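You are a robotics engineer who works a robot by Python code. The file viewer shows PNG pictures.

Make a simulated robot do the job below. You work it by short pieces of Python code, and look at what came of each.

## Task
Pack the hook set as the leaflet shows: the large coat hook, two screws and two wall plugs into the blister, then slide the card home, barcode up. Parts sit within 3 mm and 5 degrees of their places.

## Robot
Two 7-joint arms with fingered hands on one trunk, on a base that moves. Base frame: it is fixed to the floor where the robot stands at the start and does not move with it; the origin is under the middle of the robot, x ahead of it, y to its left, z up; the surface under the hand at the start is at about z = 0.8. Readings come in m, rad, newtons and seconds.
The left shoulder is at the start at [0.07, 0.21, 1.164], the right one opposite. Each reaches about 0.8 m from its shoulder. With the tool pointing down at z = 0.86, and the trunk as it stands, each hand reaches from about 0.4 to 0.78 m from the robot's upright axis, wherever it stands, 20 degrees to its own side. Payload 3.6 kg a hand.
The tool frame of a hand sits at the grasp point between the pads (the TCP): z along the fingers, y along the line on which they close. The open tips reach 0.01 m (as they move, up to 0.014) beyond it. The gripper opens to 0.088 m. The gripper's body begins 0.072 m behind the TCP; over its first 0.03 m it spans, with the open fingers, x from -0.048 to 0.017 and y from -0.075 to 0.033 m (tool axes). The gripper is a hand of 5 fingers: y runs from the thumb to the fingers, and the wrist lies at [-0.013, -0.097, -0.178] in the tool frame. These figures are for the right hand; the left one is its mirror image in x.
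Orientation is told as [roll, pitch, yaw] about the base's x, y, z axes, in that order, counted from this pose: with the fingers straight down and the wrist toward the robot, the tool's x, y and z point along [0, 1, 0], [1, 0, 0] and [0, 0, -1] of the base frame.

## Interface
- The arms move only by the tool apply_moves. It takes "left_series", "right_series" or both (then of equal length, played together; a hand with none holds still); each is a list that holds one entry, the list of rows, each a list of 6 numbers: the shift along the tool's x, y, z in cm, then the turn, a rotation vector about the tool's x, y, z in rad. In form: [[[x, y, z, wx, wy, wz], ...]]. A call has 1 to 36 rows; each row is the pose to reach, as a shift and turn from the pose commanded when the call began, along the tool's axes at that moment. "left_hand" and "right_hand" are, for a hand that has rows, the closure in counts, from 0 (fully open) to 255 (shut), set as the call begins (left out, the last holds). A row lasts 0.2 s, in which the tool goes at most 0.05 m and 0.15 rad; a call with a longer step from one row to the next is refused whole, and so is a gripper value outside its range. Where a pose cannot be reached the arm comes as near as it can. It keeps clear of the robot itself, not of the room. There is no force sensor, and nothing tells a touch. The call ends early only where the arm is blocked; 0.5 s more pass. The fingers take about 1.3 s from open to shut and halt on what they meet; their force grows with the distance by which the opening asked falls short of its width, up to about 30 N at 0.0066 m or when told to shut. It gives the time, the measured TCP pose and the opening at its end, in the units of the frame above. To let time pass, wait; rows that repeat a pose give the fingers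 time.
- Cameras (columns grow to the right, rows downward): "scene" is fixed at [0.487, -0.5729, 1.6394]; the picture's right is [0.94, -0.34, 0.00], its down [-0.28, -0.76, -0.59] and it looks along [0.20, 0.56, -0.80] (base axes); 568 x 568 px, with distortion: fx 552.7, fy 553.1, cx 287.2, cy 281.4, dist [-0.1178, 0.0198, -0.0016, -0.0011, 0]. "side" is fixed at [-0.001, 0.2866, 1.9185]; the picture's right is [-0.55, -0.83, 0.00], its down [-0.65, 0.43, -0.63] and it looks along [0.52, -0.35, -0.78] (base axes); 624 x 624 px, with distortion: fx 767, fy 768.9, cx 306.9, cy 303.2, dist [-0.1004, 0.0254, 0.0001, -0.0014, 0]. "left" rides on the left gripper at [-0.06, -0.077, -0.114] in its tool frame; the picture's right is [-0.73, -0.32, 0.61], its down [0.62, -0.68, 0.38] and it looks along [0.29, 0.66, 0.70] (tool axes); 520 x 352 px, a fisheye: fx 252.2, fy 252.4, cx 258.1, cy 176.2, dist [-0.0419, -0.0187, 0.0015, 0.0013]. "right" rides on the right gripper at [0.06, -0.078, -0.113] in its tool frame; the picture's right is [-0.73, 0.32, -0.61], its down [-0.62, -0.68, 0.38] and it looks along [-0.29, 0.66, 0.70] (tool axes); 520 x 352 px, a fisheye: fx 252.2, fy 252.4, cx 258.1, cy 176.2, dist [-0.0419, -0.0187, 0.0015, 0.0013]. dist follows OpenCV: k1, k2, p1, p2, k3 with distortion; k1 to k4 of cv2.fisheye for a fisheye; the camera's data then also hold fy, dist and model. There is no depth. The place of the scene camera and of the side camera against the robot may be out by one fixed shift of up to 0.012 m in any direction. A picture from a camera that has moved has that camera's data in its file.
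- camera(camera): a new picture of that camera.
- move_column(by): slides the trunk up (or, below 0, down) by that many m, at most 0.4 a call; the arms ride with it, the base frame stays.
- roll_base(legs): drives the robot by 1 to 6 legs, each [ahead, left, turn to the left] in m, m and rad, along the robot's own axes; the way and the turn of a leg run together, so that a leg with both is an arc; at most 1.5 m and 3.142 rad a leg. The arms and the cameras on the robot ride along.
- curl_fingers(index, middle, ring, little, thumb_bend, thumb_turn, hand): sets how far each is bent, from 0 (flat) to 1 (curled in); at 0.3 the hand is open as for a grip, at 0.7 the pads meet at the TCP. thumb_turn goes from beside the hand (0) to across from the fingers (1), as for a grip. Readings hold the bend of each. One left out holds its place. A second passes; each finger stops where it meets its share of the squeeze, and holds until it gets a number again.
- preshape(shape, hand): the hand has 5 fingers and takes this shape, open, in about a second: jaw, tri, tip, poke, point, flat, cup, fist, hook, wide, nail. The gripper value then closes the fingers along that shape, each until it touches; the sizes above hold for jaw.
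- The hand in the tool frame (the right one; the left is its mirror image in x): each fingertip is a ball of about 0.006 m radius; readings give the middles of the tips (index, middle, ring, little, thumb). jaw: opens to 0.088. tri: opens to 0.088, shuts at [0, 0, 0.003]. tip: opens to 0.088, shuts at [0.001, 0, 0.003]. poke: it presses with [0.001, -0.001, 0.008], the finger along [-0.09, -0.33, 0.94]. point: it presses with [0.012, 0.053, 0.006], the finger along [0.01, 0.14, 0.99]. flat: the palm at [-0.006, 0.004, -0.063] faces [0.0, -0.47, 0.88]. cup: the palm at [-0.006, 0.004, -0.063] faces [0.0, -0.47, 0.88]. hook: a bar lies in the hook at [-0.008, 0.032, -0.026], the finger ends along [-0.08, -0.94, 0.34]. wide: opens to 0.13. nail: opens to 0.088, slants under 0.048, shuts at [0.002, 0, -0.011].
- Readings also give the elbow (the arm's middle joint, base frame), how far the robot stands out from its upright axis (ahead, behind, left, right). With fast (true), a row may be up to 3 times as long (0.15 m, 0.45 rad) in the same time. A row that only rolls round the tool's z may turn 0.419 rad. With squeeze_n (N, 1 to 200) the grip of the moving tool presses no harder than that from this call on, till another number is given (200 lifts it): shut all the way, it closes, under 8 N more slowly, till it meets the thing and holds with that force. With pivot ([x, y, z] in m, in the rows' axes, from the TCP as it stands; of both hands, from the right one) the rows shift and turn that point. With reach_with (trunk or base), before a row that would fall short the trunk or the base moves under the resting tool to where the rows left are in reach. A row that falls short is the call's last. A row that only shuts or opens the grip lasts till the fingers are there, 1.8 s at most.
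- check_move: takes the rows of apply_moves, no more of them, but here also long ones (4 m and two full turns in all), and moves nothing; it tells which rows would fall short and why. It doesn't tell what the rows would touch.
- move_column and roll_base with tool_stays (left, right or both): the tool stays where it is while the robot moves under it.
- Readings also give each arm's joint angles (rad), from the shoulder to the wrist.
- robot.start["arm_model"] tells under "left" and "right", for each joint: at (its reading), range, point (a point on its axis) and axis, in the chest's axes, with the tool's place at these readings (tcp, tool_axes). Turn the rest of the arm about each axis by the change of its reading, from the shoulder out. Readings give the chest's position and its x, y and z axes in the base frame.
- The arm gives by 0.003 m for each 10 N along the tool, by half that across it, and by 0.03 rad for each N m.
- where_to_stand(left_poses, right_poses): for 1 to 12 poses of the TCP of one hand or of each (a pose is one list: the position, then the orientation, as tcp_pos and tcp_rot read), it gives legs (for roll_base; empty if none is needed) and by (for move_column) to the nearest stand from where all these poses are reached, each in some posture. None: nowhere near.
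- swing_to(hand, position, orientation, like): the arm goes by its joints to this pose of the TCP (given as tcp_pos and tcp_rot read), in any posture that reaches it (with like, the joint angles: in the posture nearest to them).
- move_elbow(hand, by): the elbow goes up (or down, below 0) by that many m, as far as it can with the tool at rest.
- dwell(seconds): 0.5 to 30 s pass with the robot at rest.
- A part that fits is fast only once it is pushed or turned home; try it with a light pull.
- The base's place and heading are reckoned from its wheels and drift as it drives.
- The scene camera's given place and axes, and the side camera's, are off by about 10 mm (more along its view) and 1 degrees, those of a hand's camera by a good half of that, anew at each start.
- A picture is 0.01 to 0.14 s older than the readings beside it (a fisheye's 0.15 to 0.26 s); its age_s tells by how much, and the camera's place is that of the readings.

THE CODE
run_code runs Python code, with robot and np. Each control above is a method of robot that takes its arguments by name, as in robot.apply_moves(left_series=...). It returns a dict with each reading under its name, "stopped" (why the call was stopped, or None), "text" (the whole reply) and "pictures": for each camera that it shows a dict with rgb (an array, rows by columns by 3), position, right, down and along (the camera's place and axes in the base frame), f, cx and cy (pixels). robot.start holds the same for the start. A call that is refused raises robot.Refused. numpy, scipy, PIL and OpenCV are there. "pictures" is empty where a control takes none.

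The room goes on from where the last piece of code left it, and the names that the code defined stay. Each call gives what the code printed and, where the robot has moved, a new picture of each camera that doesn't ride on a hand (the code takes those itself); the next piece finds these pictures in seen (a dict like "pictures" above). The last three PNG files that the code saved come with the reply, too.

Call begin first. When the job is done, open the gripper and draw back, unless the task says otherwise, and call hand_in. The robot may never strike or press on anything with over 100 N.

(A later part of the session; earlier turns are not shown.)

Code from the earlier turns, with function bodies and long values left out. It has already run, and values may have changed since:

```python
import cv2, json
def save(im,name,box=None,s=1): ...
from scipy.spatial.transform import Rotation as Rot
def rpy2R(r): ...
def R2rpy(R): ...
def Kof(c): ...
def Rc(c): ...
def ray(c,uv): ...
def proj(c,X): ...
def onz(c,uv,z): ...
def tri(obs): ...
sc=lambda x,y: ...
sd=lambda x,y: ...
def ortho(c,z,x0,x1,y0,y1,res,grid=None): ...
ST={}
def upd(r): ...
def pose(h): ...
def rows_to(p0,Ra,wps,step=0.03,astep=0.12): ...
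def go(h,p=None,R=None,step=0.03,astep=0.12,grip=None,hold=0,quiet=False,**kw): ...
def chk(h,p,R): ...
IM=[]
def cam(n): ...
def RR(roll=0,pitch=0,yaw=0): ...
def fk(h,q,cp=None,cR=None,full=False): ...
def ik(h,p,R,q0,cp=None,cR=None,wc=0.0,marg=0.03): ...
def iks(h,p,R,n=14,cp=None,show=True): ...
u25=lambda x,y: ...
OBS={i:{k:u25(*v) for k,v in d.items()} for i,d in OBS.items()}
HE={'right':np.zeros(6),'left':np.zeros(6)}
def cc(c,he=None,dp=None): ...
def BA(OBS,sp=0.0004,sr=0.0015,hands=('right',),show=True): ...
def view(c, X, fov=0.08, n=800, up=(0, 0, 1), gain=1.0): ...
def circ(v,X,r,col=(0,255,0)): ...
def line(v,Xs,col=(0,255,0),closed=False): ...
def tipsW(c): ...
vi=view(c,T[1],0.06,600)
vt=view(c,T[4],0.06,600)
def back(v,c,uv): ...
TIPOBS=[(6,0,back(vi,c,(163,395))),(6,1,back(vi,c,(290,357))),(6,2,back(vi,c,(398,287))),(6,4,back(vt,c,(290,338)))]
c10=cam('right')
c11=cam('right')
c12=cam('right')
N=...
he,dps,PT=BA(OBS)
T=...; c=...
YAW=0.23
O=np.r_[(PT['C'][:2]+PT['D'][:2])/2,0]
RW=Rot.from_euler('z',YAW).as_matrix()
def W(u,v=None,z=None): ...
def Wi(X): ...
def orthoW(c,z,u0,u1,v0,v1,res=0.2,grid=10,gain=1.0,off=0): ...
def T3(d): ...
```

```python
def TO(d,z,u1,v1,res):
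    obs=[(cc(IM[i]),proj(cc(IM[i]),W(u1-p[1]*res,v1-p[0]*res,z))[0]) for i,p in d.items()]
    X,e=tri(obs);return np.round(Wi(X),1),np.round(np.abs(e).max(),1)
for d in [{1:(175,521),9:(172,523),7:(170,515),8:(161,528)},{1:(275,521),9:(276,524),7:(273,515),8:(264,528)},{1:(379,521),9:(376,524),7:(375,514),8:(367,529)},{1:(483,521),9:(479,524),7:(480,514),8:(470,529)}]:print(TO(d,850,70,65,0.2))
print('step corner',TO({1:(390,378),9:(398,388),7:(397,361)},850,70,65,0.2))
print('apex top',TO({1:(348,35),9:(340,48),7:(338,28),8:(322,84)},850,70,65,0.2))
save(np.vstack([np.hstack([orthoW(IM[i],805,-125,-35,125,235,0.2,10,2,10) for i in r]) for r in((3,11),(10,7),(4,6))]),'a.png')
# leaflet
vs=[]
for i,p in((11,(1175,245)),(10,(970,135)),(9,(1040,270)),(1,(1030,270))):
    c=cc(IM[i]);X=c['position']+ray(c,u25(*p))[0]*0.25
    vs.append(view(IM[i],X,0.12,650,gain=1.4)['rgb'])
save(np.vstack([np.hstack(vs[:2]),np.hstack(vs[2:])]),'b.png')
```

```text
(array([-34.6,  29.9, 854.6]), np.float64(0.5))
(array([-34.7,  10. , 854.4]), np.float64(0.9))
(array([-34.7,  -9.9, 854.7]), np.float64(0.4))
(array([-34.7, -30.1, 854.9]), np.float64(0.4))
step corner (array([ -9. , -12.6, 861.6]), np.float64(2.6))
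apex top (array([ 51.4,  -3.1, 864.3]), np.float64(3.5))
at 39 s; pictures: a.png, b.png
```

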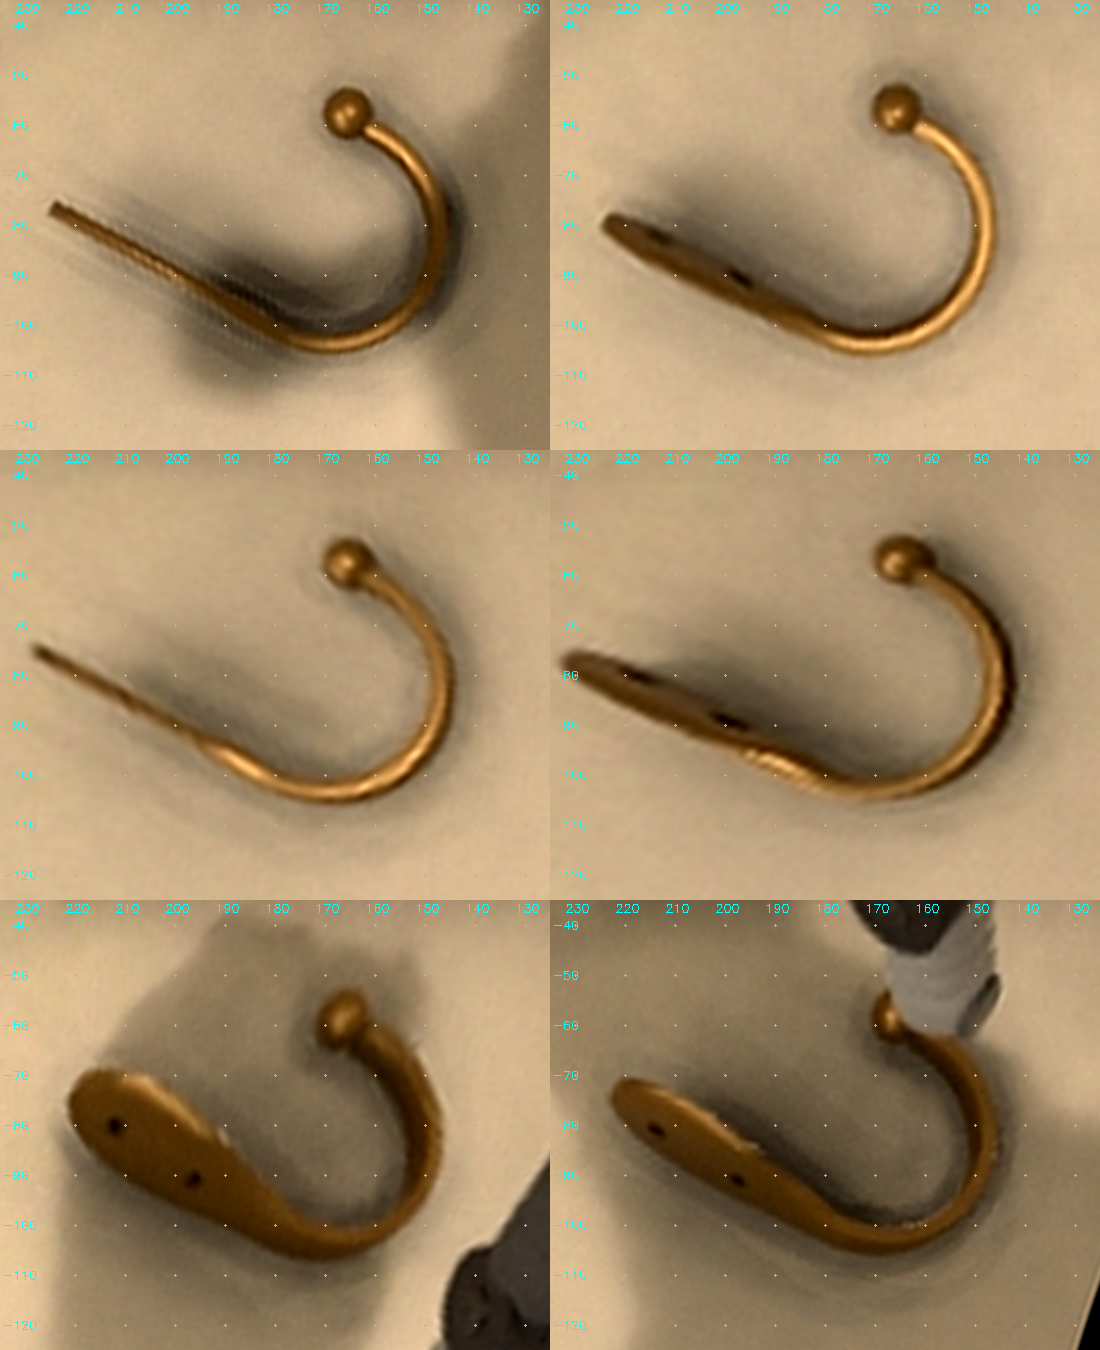

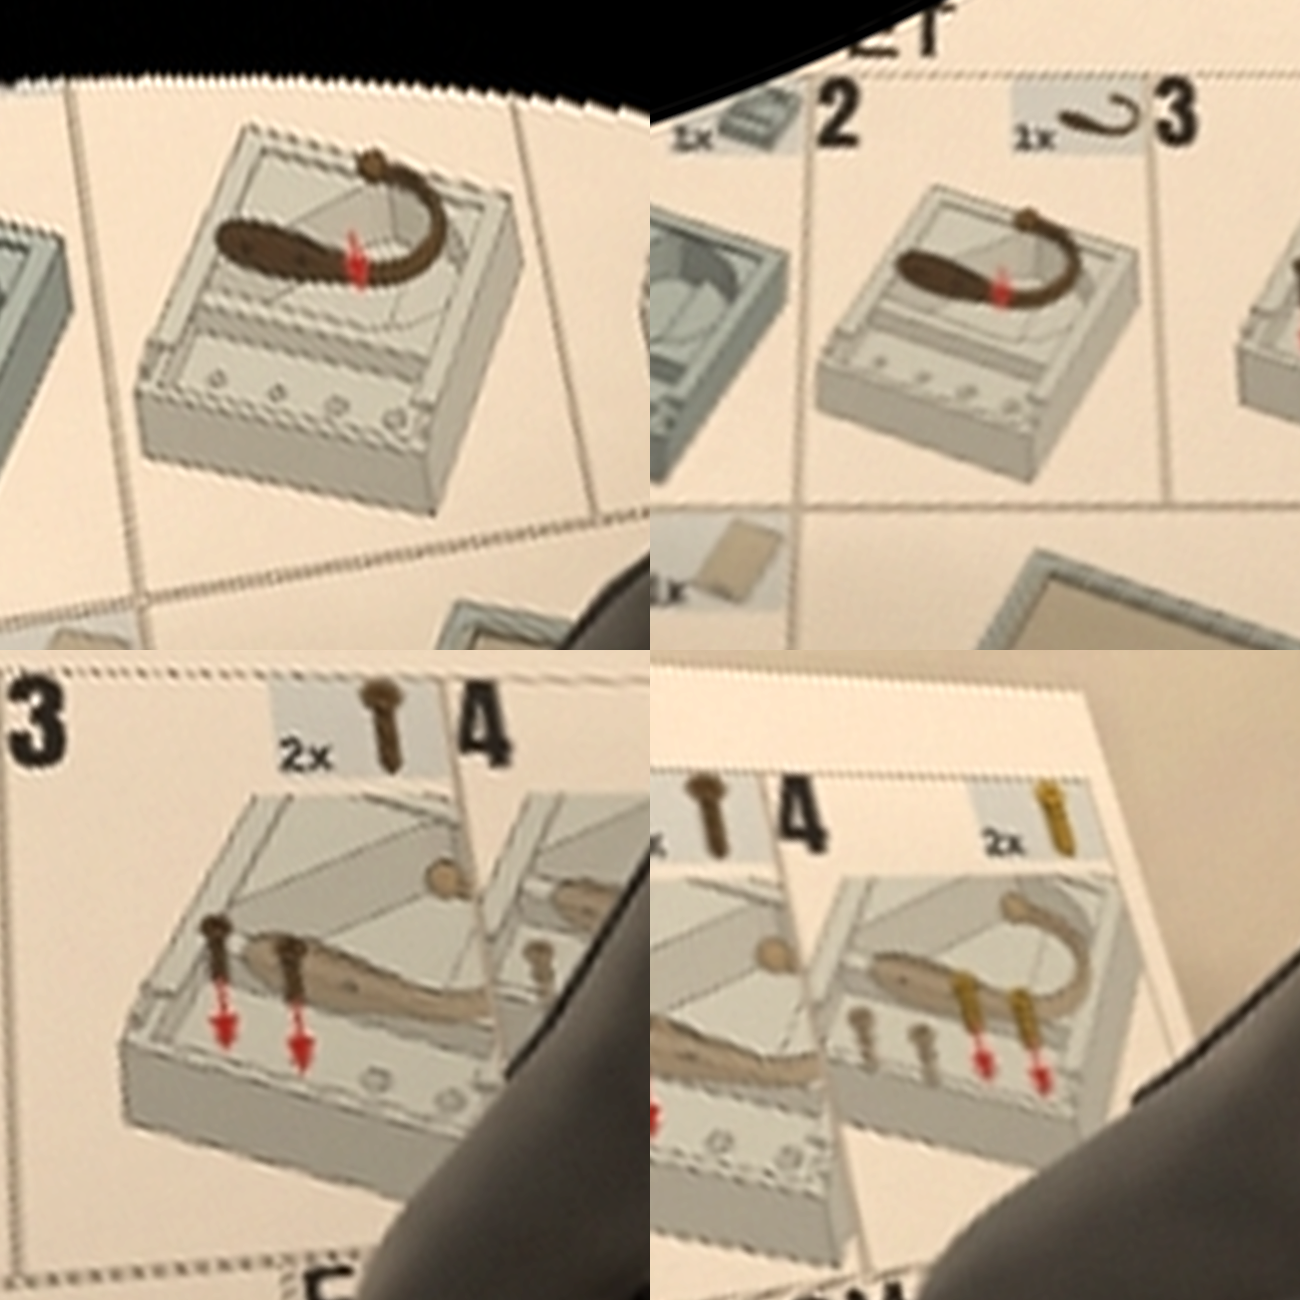

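```python
print('h1',TO({11:(108,237),7:(85,226),4:(115,226),6:(107,230)},805,-35,235,0.2))
print('h2',TO({11:(190,277),7:(180,271),4:(194,279),6:(188,280)},805,-35,235,0.2))
print('end',TO({3:(52,208),11:(53,221),10:(34,201),7:(10,207),4:(69,200),6:(62,189)},805,-35,235,0.2))
# hook model: origin at arc centre, mid-plane z=0
th=np.linspace(0,np.pi,25)
HC=np.r_[[[-23,48.3,0],[-23,25,0]],np.c_[-23*np.cos(th),-23*np.sin(th),0*th],[[22.6,4,0]]]
HB=np.array([22.4,7.8,0])
def hookX(pts,u,v,z,a): return np.array(pts)@Rot.from_euler('z',a).as_matrix().T+[u,v,z]
def ov(im,pts,u1,v1,res,col=(0,255,0)):
    p=np.c_[(v1-pts[:,1])/res,(u1-pts[:,0])/res];cv2.polylines(im,[np.round(p*16).astype(np.int32)],False,col,1,cv2.LINE_AA,4)
tt=np.linspace(0,2*np.pi,30);ballc=HB+np.c_[5*np.cos(tt),5*np.sin(tt),0*tt]
ims=[]
for i,z in((9,865.5),(8,865.5),(9,842),(1,842)):
    im=orthoW(IM[i],z,-30,65,-55,55,0.16,10,3.2,60)
    for q in(HC,ballc):ov(im,hookX(q,17,-12.5,0,0),65,55,0.16)
    ims.append(im)
save(np.vstack([np.hstack(ims[:2]),np.hstack(ims[2:])]),'a.png')
ims=[]
for i in(3,11):
    im=orthoW(IM[i],805,-125,-35,125,235,0.16,10,2,10)
    for q in(HC,ballc):ov(im,hookX(q,-80.5,169.5,0,-np.radians(27.7)),-35,235,0.16)
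    ims.append(im)
save(np.hstack(ims),'b.png')
```

```text
h1 (array([-81.7, 213. , 808.6]), np.float64(1.2))
h2 (array([-90.4, 197.1, 805.8]), np.float64(1.3))
end (array([-77.8, 221.9, 813.4]), np.float64(2.1))
at 39 s; pictures: a.png, b.png
```

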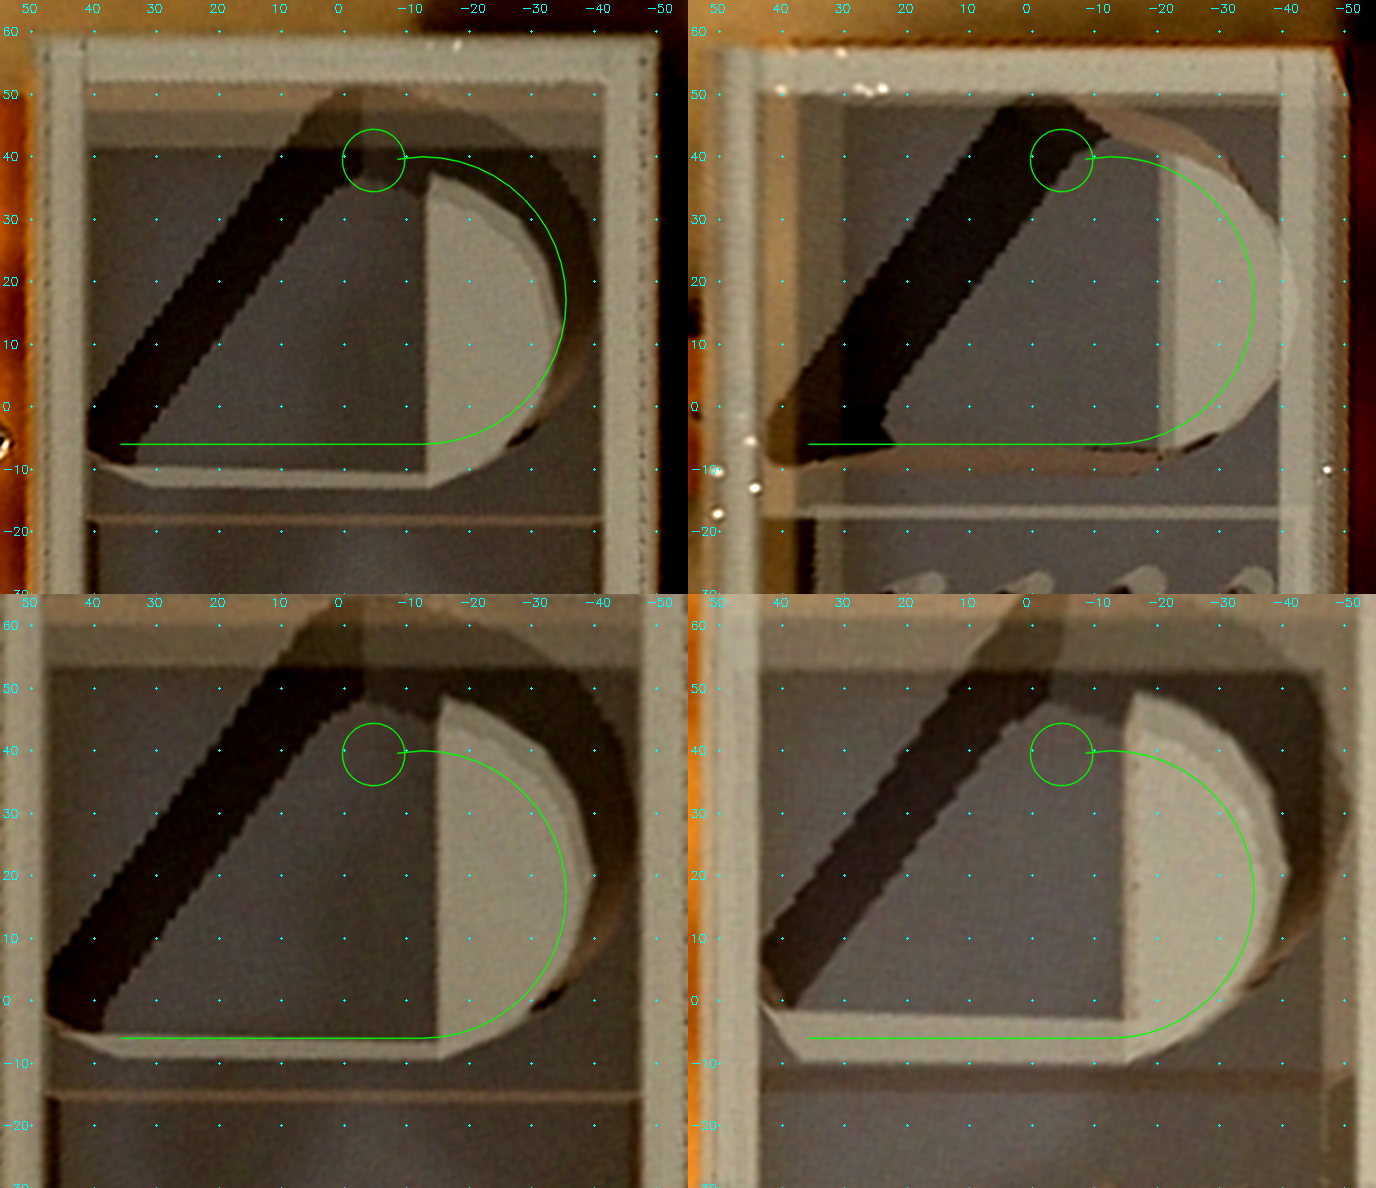

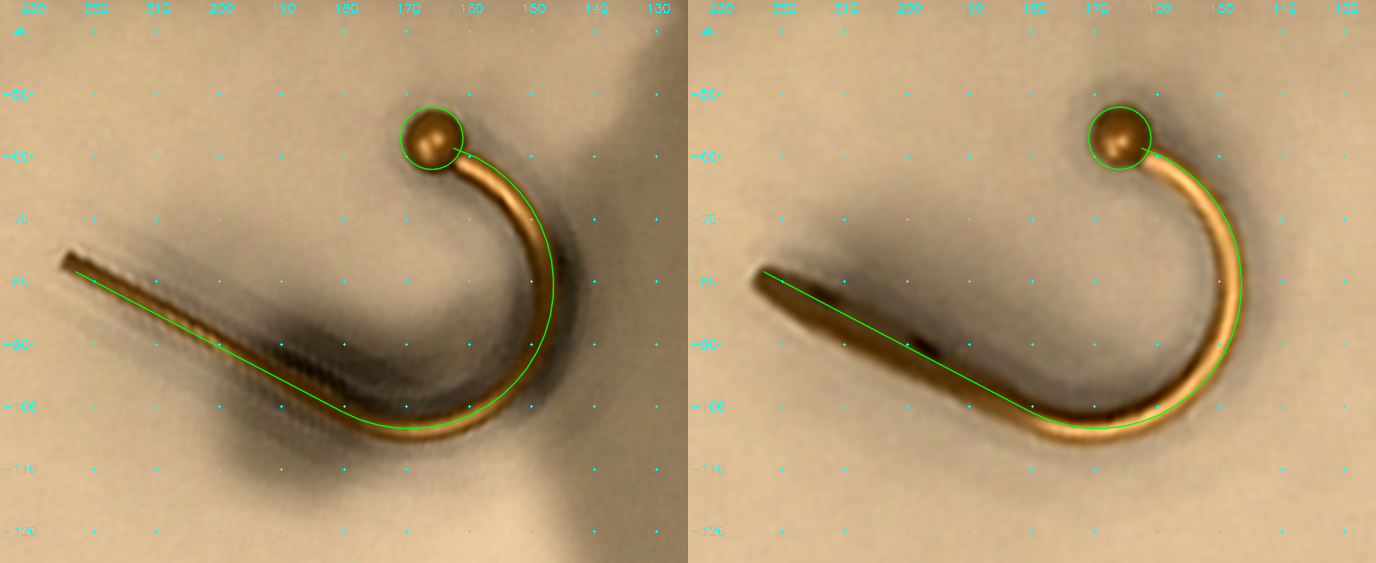

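```python
def planeW(c,o,ex,ey,x0,x1,y0,y1,res=0.1,grid=5,gain=1.5,off=0):
    # ex to the right, ey up (work frame mm)
    c=cc(c);xs=np.arange(x0,x1,res);ys=np.arange(y1,y0,-res);Y,X=np.meshgrid(ys,xs,indexing='ij')
    Pn=np.array(o)+X.reshape(-1,1)*np.array(ex)+Y.reshape(-1,1)*np.array(ey)
    uv=proj(c,W(Pn)).reshape(*X.shape,2).astype(np.float32)
    im=cv2.remap(np.asarray(c['rgb']).astype(np.uint8),uv[...,0],uv[...,1],cv2.INTER_LANCZOS4)
    im=np.clip((im.astype(float)-off)*gain,0,255).astype(np.uint8)
    for y in np.arange(np.ceil(y0/grid)*grid,y1,grid):
        r=int(round((y1-y)/res)); cv2.putText(im,'%d'%y,(2,r+4),0,0.4,(0,255,255),1)
        for x in np.arange(np.ceil(x0/grid)*grid,x1,grid): cv2.circle(im,(int(round((x-x0)/res)),r),1,(0,255,255),-1)
    for x in np.arange(np.ceil(x0/grid)*grid,x1,grid): cv2.putText(im,'%d'%x,(int(round((x-x0)/res))-10,12),0,0.4,(0,255,255),1)
    return im
aH=-np.radians(27.7);eu=np.array([np.cos(aH),np.sin(aH),0]);ev=np.array([-np.sin(aH),np.cos(aH),0])
print(eu,ev)
aH=np.radians(-27.7);eu=np.array([0.885,-0.465,0]);ev=np.array([0.465,0.885,0])
oH=np.array([-80.5,169.5,0])
ims=[planeW(IM[i],oH+eu*d,-ev,(0,0,1),-55,5,792,825,0.1,5,2) for i,d in((4,-24),(8,-21.7))]
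a=np.hstack(ims)
b=planeW(IM[12],(-4,0,0),(0,-1,0),(0,0,1),-220,-100,805,832,0.1,5,1.8)
d=planeW(IM[10],(-4,0,0),(0,-1,0),(0,0,1),-220,-100,805,832,0.1,5,1.8)
save(np.vstack([a,b,d]),'a.png')
go('right',W(-100,140,930),RR(yaw=aH))
print(ST['right_joint angles'])
for sh in('tri','tip'):
    upd(robot.preshape(shape=sh,hand='right'));print(sh,ST['right_finger_gap'],ST['right_bend'],ST['right_fingertips'])
    for g in(150,200,230,255):
        go('right',grip=g,hold=3,quiet=True);print(g,ST['right_finger_gap'],ST['right_bend'],ST['right_fingertips'])
        if g==200: save(cam('right'),'b.png' if sh=='tri' else 'c.png',None,2.5)
```

```text
[ 0.8854 -0.4648  0.    ] [0.4648 0.8854 0.    ]
right at [ 0.5668 -0.0526  0.928 ] err mm [ 0.2  0.2 -2. ] rot [ 0.001 -0.004  0.002] gap 0.0876 stop None
[1.939, 0.456, -2.155, 2.159, 1.059, -1.414, 2.248]
tri 0.0862 [0.31, 0.3, 0.92, 0.92, 0.3, 0.97] [[0.0068, 0.0488, 0.0019], [-0.0063, 0.0499, 0.0035], [-0.0208, -0.0061, -0.0422], [-0.0307, -0.0071, -0.0471], [-0.0003, -0.0501, 0.0014]]
150 0.0354 [0.54, 0.54, 0.95, 0.96, 0.54, 1.0] [[0.0068, 0.0244, 0.0027], [-0.007, 0.0235, 0.0029], [-0.0214, -0.0055, -0.0462], [-0.0305, -0.007, -0.0522], [0.0001, -0.0241, 0.0014]]
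200 0.0197 [0.62, 0.61, 0.95, 0.97, 0.61, 1.0] [[0.0064, 0.0144, 0.0026], [-0.0072, 0.0156, 0.0032], [-0.021, -0.0063, -0.0474], [-0.0305, -0.007, -0.0522], [0.0003, -0.0163, 0.001]]
230 0.0068 [0.66, 0.66, 0.95, 0.96, 0.67, 1.0] [[0.0071, 0.0102, 0.0041], [-0.0064, 0.0101, 0.0029], [-0.0209, -0.0056, -0.0459], [-0.0302, -0.0066, -0.0518], [-0.0009, -0.0109, 0.003]]
255 0.0 [0.71, 0.72, 1.0, 1.0, 0.7, 1.0] [[0.0071, 0.0, 0.003], [-0.008, 0.001, 0.002], [-0.0215, -0.0047, -0.0535], [-0.0303, -0.0063, -0.0567], [-0.0002, 0.0023, 0.0017]]
tip 0.0799 [0.33, 0.92, 0.97, 0.99, 0.33, 0.98] [[0.0013, 0.0462, 0.003], [-0.0083, -0.0056, -0.0386], [-0.0214, -0.0048, -0.0487], [-0.031, -0.0058, -0.0548], [-0.0008, -0.0437, 0.0034]]
150 0.0349 [0.53, 0.93, 0.95, 0.96, 0.55, 1.0] [[0.0002, 0.0241, 0.0028], [-0.007, -0.0028, -0.0399], [-0.0212, -0.0061, -0.0457], [-0.0299, -0.0069, -0.0518], [-0.0003, -0.0242, 0.0034]]
200 0.0174 [0.61, 0.93, 0.95, 0.96, 0.62, 1.0] [[0.0011, 0.015, 0.0042], [-0.007, -0.0028, -0.0399], [-0.0212, -0.0061, -0.0457], [-0.031, -0.0067, -0.0516], [-0.0006, -0.0162, 0.0033]]
230 0.0084 [0.66, 0.93, 0.95, 0.96, 0.66, 1.0] [[0.0007, 0.0103, 0.0033], [-0.0068, -0.0041, -0.0401], [-0.0211, -0.0065, -0.0481], [-0.0311, -0.0066, -0.0523], [-0.0004, -0.0104, 0.0032]]
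255 0.0002 [0.8, 0.96, 1.0, 1.0, 0.86, 1.0] [[0.0061, -0.0204, -0.0095], [-0.0076, 0.0031, -0.0439], [-0.0209, -0.0057, -0.0521], [-0.0298, -0.0059, -0.0574], [-0.0022, 0.0153, -0.0066]]
at 58 s; pictures: scene, side, a.png, b.png, c.png
```

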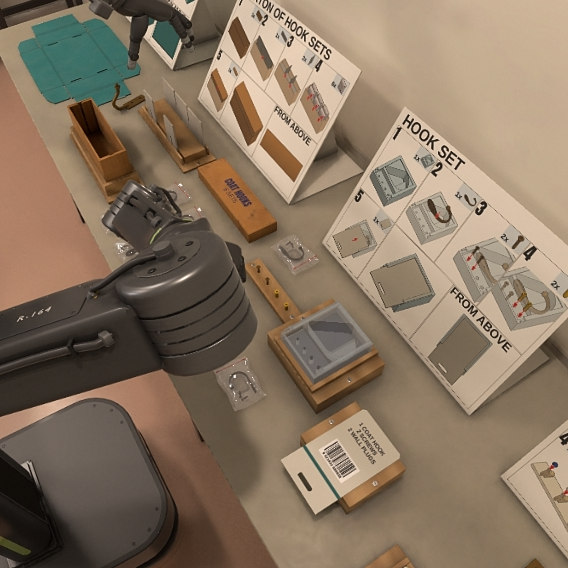

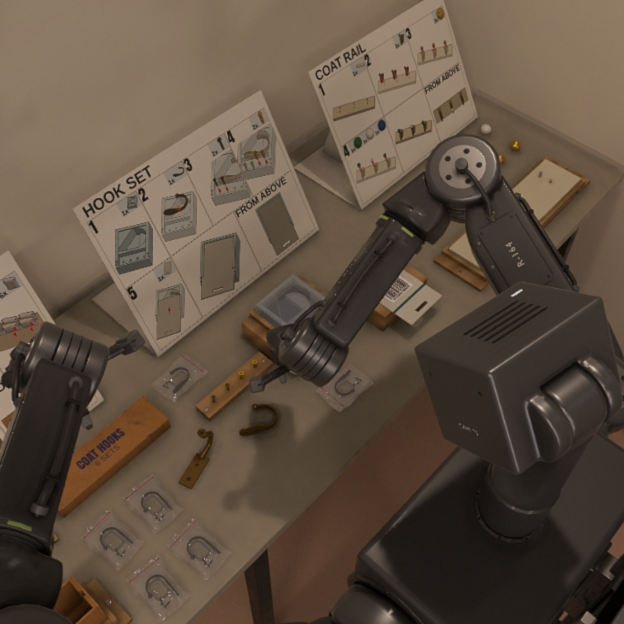

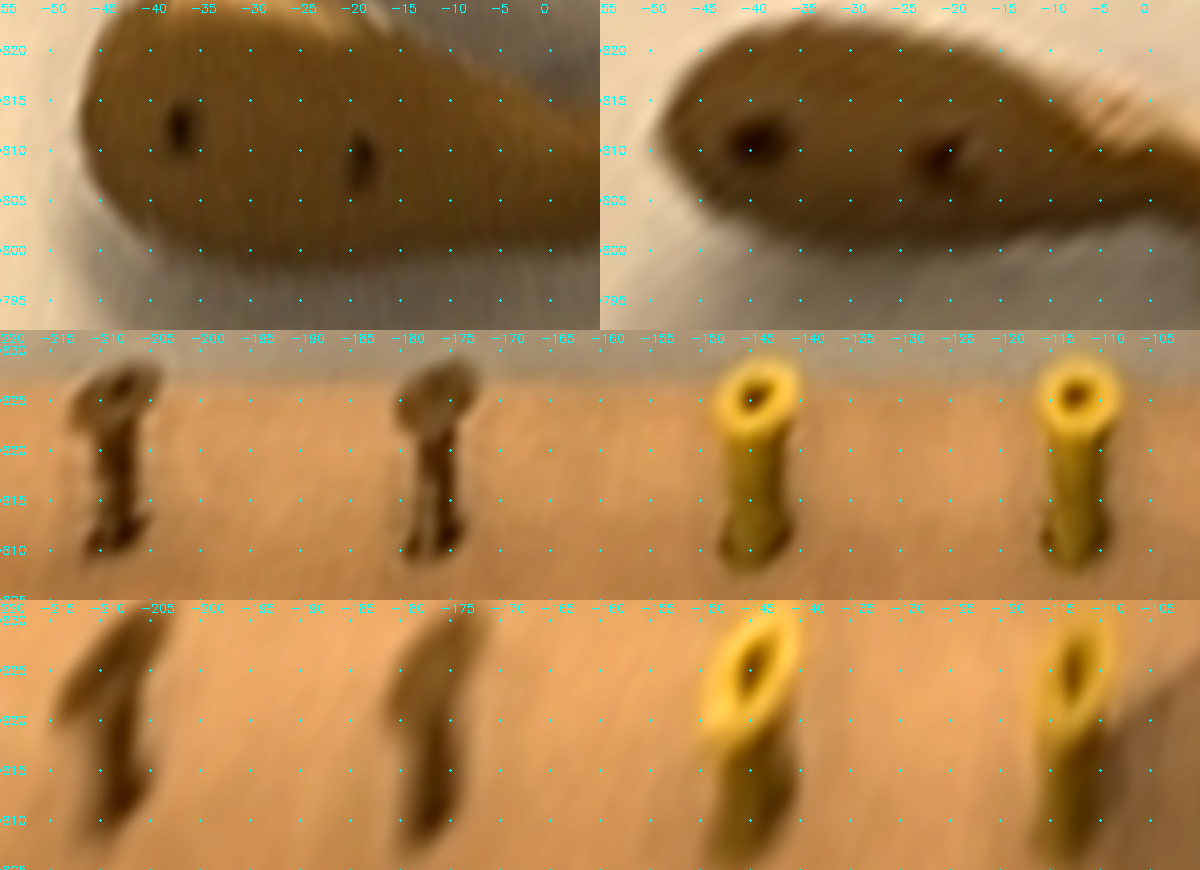

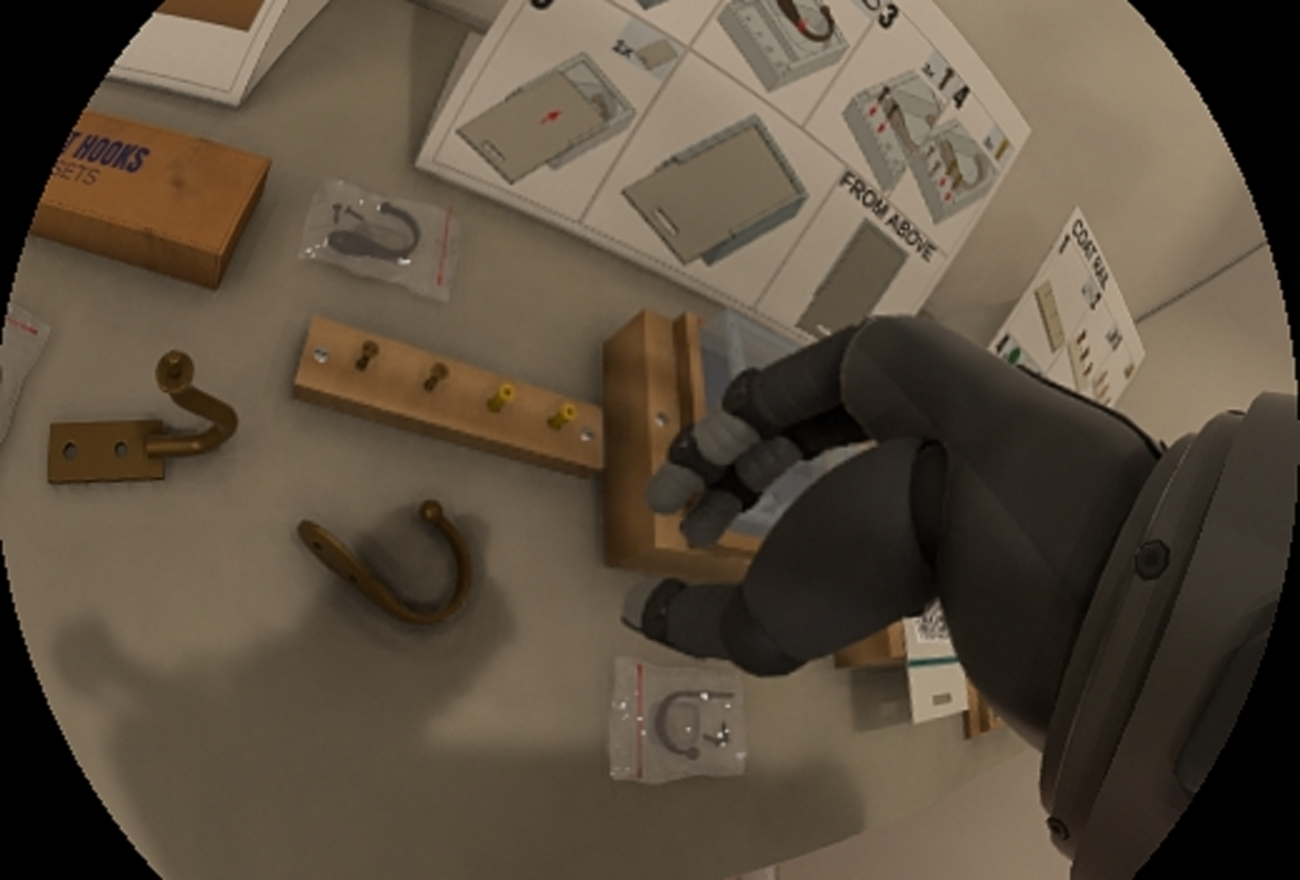

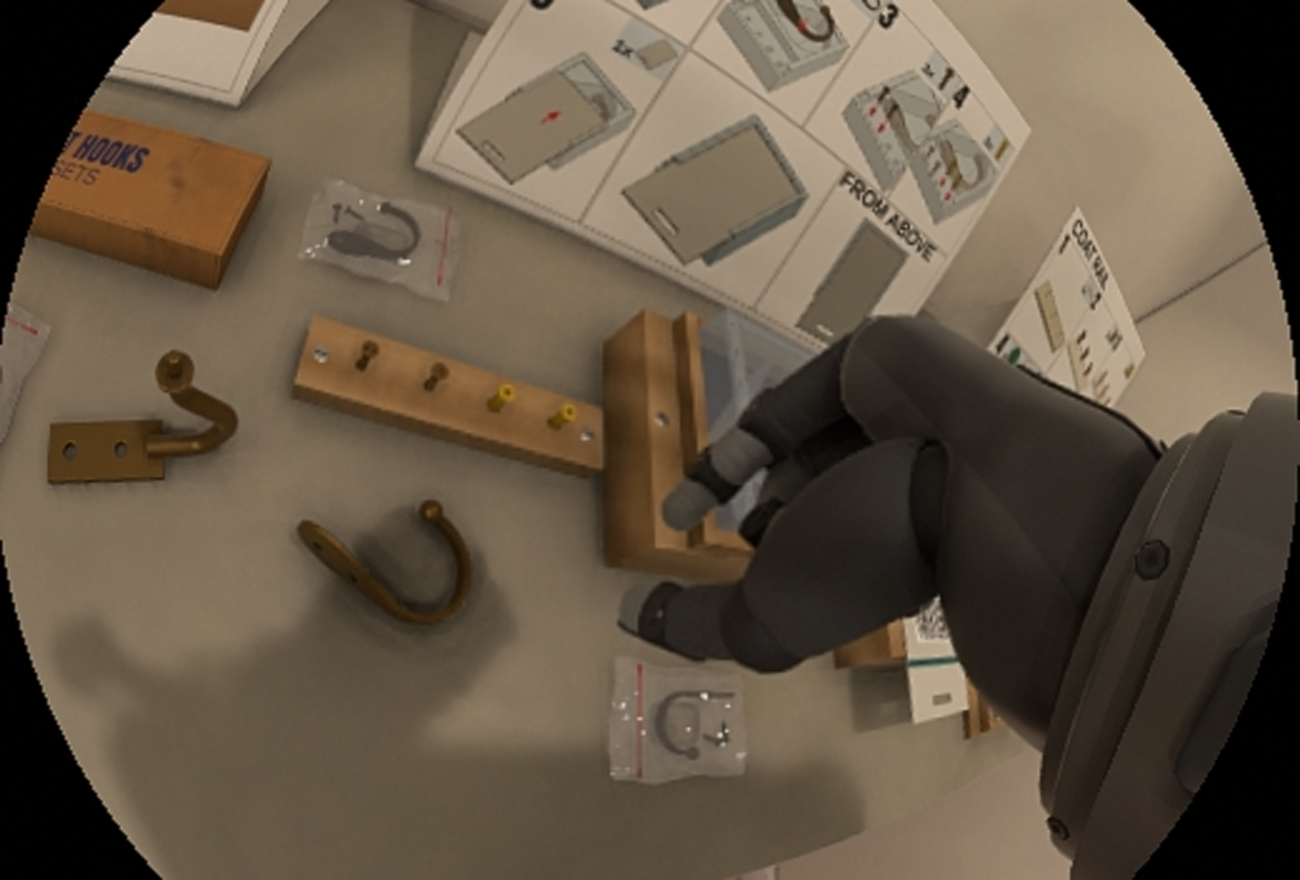

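```python
go('right',grip=150,hold=2,quiet=True)
upd(robot.preshape(shape='tri',hand='right'))
cp0=np.array(ST['chest position']);q=ST['right_joint angles']
RH=RR(yaw=aH)@Rot.from_rotvec([0,0.11,0]).as_matrix();print(RH)
for dz in(0,0.05,0.10,0.15):
    print('dz',dz)
    for n,p,R in[('hook',W(-88,203,818),RH),('hookup',W(-88,203,900),RH),('S1',W(-4,208,825),RR()),('S1up',W(-4,208,900),RR()),('pocket',W(-6,15,872),RR()),('h4',W(-35,-30,872),RR())]:
        s=ik('right',p,R,q,cp0+[0,0,dz],None,0.4);print('  ',n,np.round(s[0],2),'e %.4f m %.2f'%s[1:3])
```

```text
[[ 0.2492  0.9681  0.0275]
 [ 0.9622 -0.2508  0.1063]
 [ 0.1098  0.     -0.994 ]]
dz 0
   hook [ 1.69  0.21 -2.27  1.91  0.84 -1.28  2.5 ] e 0.0000 m 0.14
   hookup [ 1.97  0.2  -2.28  2.03  1.06 -1.21  2.48] e 0.0000 m 0.20
   S1 [ 1.51  0.35 -2.01  1.63  0.75 -1.05  1.64] e 0.0000 m 0.37
   S1up [ 1.75  0.36 -2.06  1.73  0.95 -1.05  1.64] e 0.0000 m 0.37
   pocket [ 1.51  0.94 -1.85  1.83  0.82 -0.93  1.19] e 0.0000 m 0.49
   h4 [ 1.46  1.12 -1.8   1.93  0.81 -0.9   1.11] e 0.0000 m 0.51
dz 0.05
   hook [ 1.51  0.22 -2.24  1.8   0.7  -1.3   2.47] e 0.0000 m 0.11
   hookup [ 1.8   0.2  -2.28  1.97  0.92 -1.25  2.51] e 0.0000 m 0.16
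   S1 [ 1.34  0.34 -1.94  1.53  0.62 -1.03  1.61] e 0.0000 m 0.38
   S1up [ 1.59  0.36 -2.03  1.67  0.82 -1.05  1.65] e 0.0000 m 0.36
   pocket [ 1.36  0.91 -1.81  1.76  0.7  -0.87  1.23] e 0.0000 m 0.54
   h4 [ 1.31  1.07 -1.77  1.85  0.69 -0.83  1.16] e 0.0000 m 0.58
dz 0.1
   hook [ 1.31  0.24 -2.16  1.67  0.56 -1.3   2.4 ] e 0.0000 m 0.11
   hookup [ 1.62  0.21 -2.27  1.87  0.79 -1.29  2.5 ] e 0.0000 m 0.13
   S1 [ 1.17  0.32 -1.85  1.39  0.5  -0.99  1.56] e 0.0000 m 0.42
   S1up [ 1.43  0.35 -1.97  1.58  0.69 -1.04  1.63] e 0.0000 m 0.37
   pocket [ 1.22  0.86 -1.77  1.66  0.59 -0.81  1.27] e 0.0000 m 0.61
   h4 [ 1.18  1.02 -1.74  1.75  0.57 -0.76  1.22] e 0.0000 m 0.66
dz 0.15
   hook [ 1.08  0.26 -2.02  1.5   0.39 -1.28  2.28] e 0.0000 m 0.13
   hookup [ 1.44  0.23 -2.22  1.76  0.65 -1.3   2.45] e 0.0000 m 0.11
   S1 [ 1.01  0.26 -1.76  1.21  0.4  -0.91  1.5 ] e 0.0000 m 0.50
   S1up [ 1.26  0.33 -1.9   1.46  0.56 -1.01  1.59] e 0.0000 m 0.40
   pocket [ 1.1   0.79 -1.74  1.52  0.5  -0.73  1.3 ] e 0.0000 m 0.68
   h4 [ 1.06  0.94 -1.73  1.61  0.46 -0.68  1.28] e 0.0000 m 0.74
at 61 s; pictures: scene, side
```

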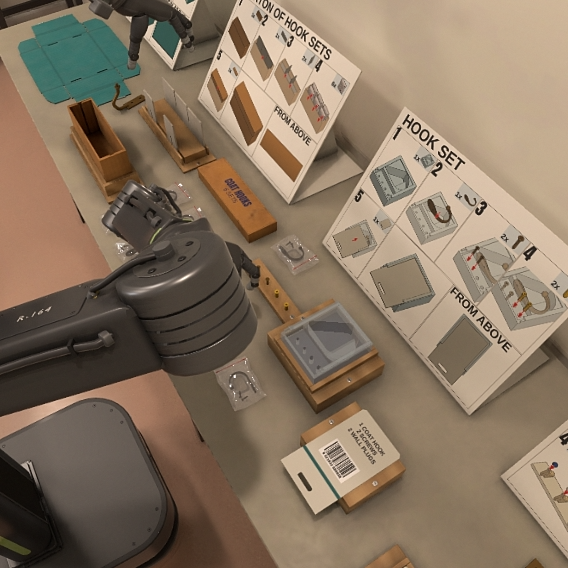

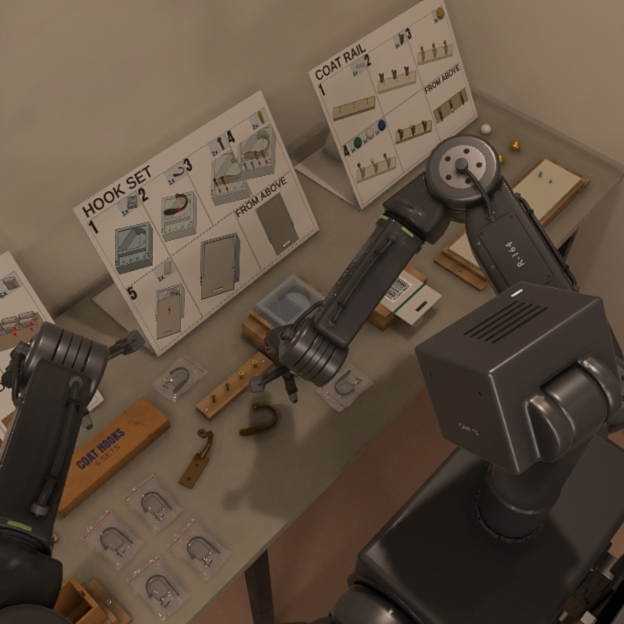

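```python
gH=oH+eu*-22.8+ev*29
print(chk('right',W(gH[0],gH[1],850),RH))
go('right',W(gH[0],gH[1],880),RH,grip=180)
print(ST['right_joint angles'])
go('right',W(gH[0],gH[1],840),RH,step=0.015)
print(ST['right_joint angles'],ST['right_fingertips'])
c=cam('right');v=view(c,W(gH[0],gH[1],820),0.11,900,gain=1.7)
for t in tipsW(c)[[0,1,4]]:circ(v,t,0.006)
line(v,W(hookX(HC,-80.5,169.5,0,aH)+np.c_[0*HC[:,:2],805.8+HC[:,1]*0.12]))
save(v,'a.png')
```

```text
every row is in reach
right fingertips at the last pose, as now bent (base frame): [[0.612, 0.01, 0.85], [0.609, -0.004, 0.848], [0.55, -0.008, 0.895], [0.546, -0.018, 0.9], [0.514, 0.028, 0.851]]
right at [0.5617 0.0152 0.8812] err mm [-2.4  1.1  1.2] rot [-0.004  0.004 -0.004] gap 0.0301 stop None
[1.859, 0.213, -2.232, 2.002, 0.991, -1.286, 2.471]
right at [0.5636 0.0146 0.8401] err mm [-0.5  0.5  0.1] rot [ 0.004 -0.    -0.002] gap 0.0254 stop None
[1.759, 0.188, -2.285, 1.941, 0.89, -1.26, 2.522] [[0.0068, 0.0197, 0.0029], [-0.0072, 0.019, 0.003], [-0.0206, -0.0068, -0.0471], [-0.0309, -0.0059, -0.0521], [0.0003, -0.02, 0.0029]]
at 65 s; pictures: scene, side, a.png
```

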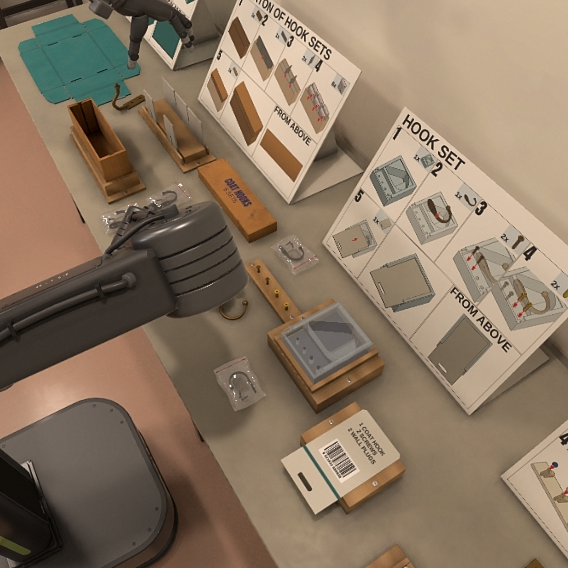

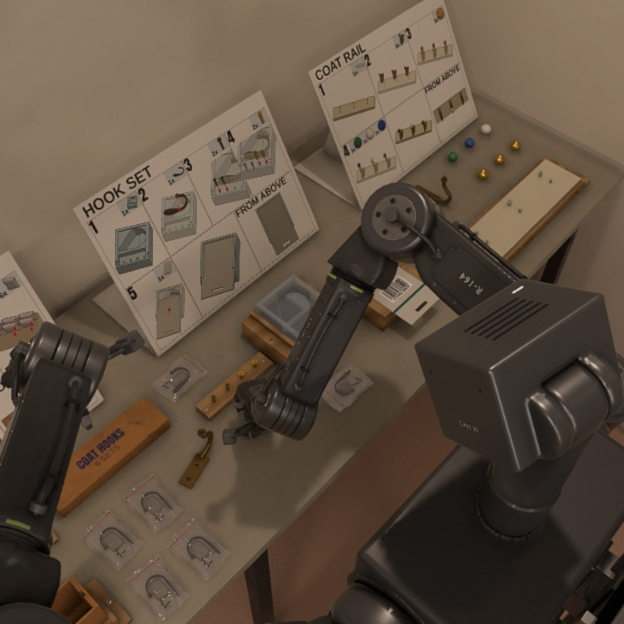

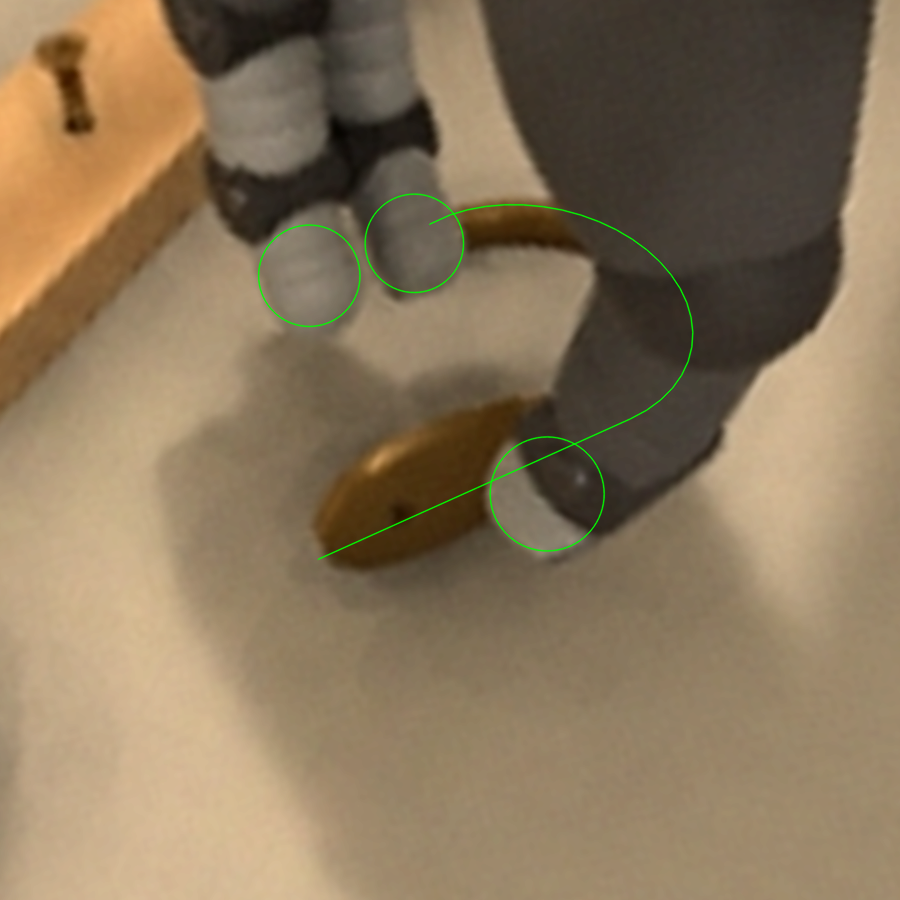

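```python
go('right',W(gH[0]+0.5,gH[1],819.5),RH,step=0.008,grip=205)
go('right',W(gH[0]+0.5,gH[1],819.5),RH,hold=1)
c=cam('right');v1=view(c,W(gH[0],gH[1],815),0.09,600,gain=1.7)
go('right',grip=255,hold=8,squeeze_n=12);print(ST['right_fingertips'])
c=cam('right');v2=view(c,W(gH[0],gH[1],815),0.09,600,gain=1.7)
go('right',W(gH[0]+0.5,gH[1],850),RH,step=0.008);print(ST['right_fingertips'])
c=cam('right');v3=view(c,W(gH[0],gH[1],845),0.09,600,gain=1.7)
save(np.hstack([v1['rgb'],v2['rgb'],v3['rgb']]),'a.png')
```

```text
right at [0.5648 0.0142 0.8192] err mm [ 0.2 -0.  -0.3] rot [ 0.004 -0.     0.   ] gap 0.0179 stop None
right at [0.5653 0.0136 0.8198] err mm [ 0.7 -0.6  0.3] rot [-0.004  0.006  0.005] gap 0.018 stop None
right at [0.5653 0.0136 0.8198] err mm [0. 0. 0.] rot [-0.     0.     0.002] gap 0.0 stop None
[[0.0075, 0.0022, 0.0032], [-0.0079, 0.0053, 0.0027], [-0.0213, -0.0051, -0.0552], [-0.031, -0.0054, -0.0593], [-0.0018, -0.0077, 0.0021]]
right at [0.5653 0.0147 0.8497] err mm [ 0.7  0.5 -0.3] rot [-0.    -0.005 -0.002] gap 0.0 stop None
[[0.0075, 0.0022, 0.0032], [-0.0079, 0.0053, 0.0027], [-0.0213, -0.0051, -0.0552], [-0.031, -0.0054, -0.0593], [-0.001, -0.0066, 0.0023]]
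at 71 s; pictures: scene, side, a.png
```

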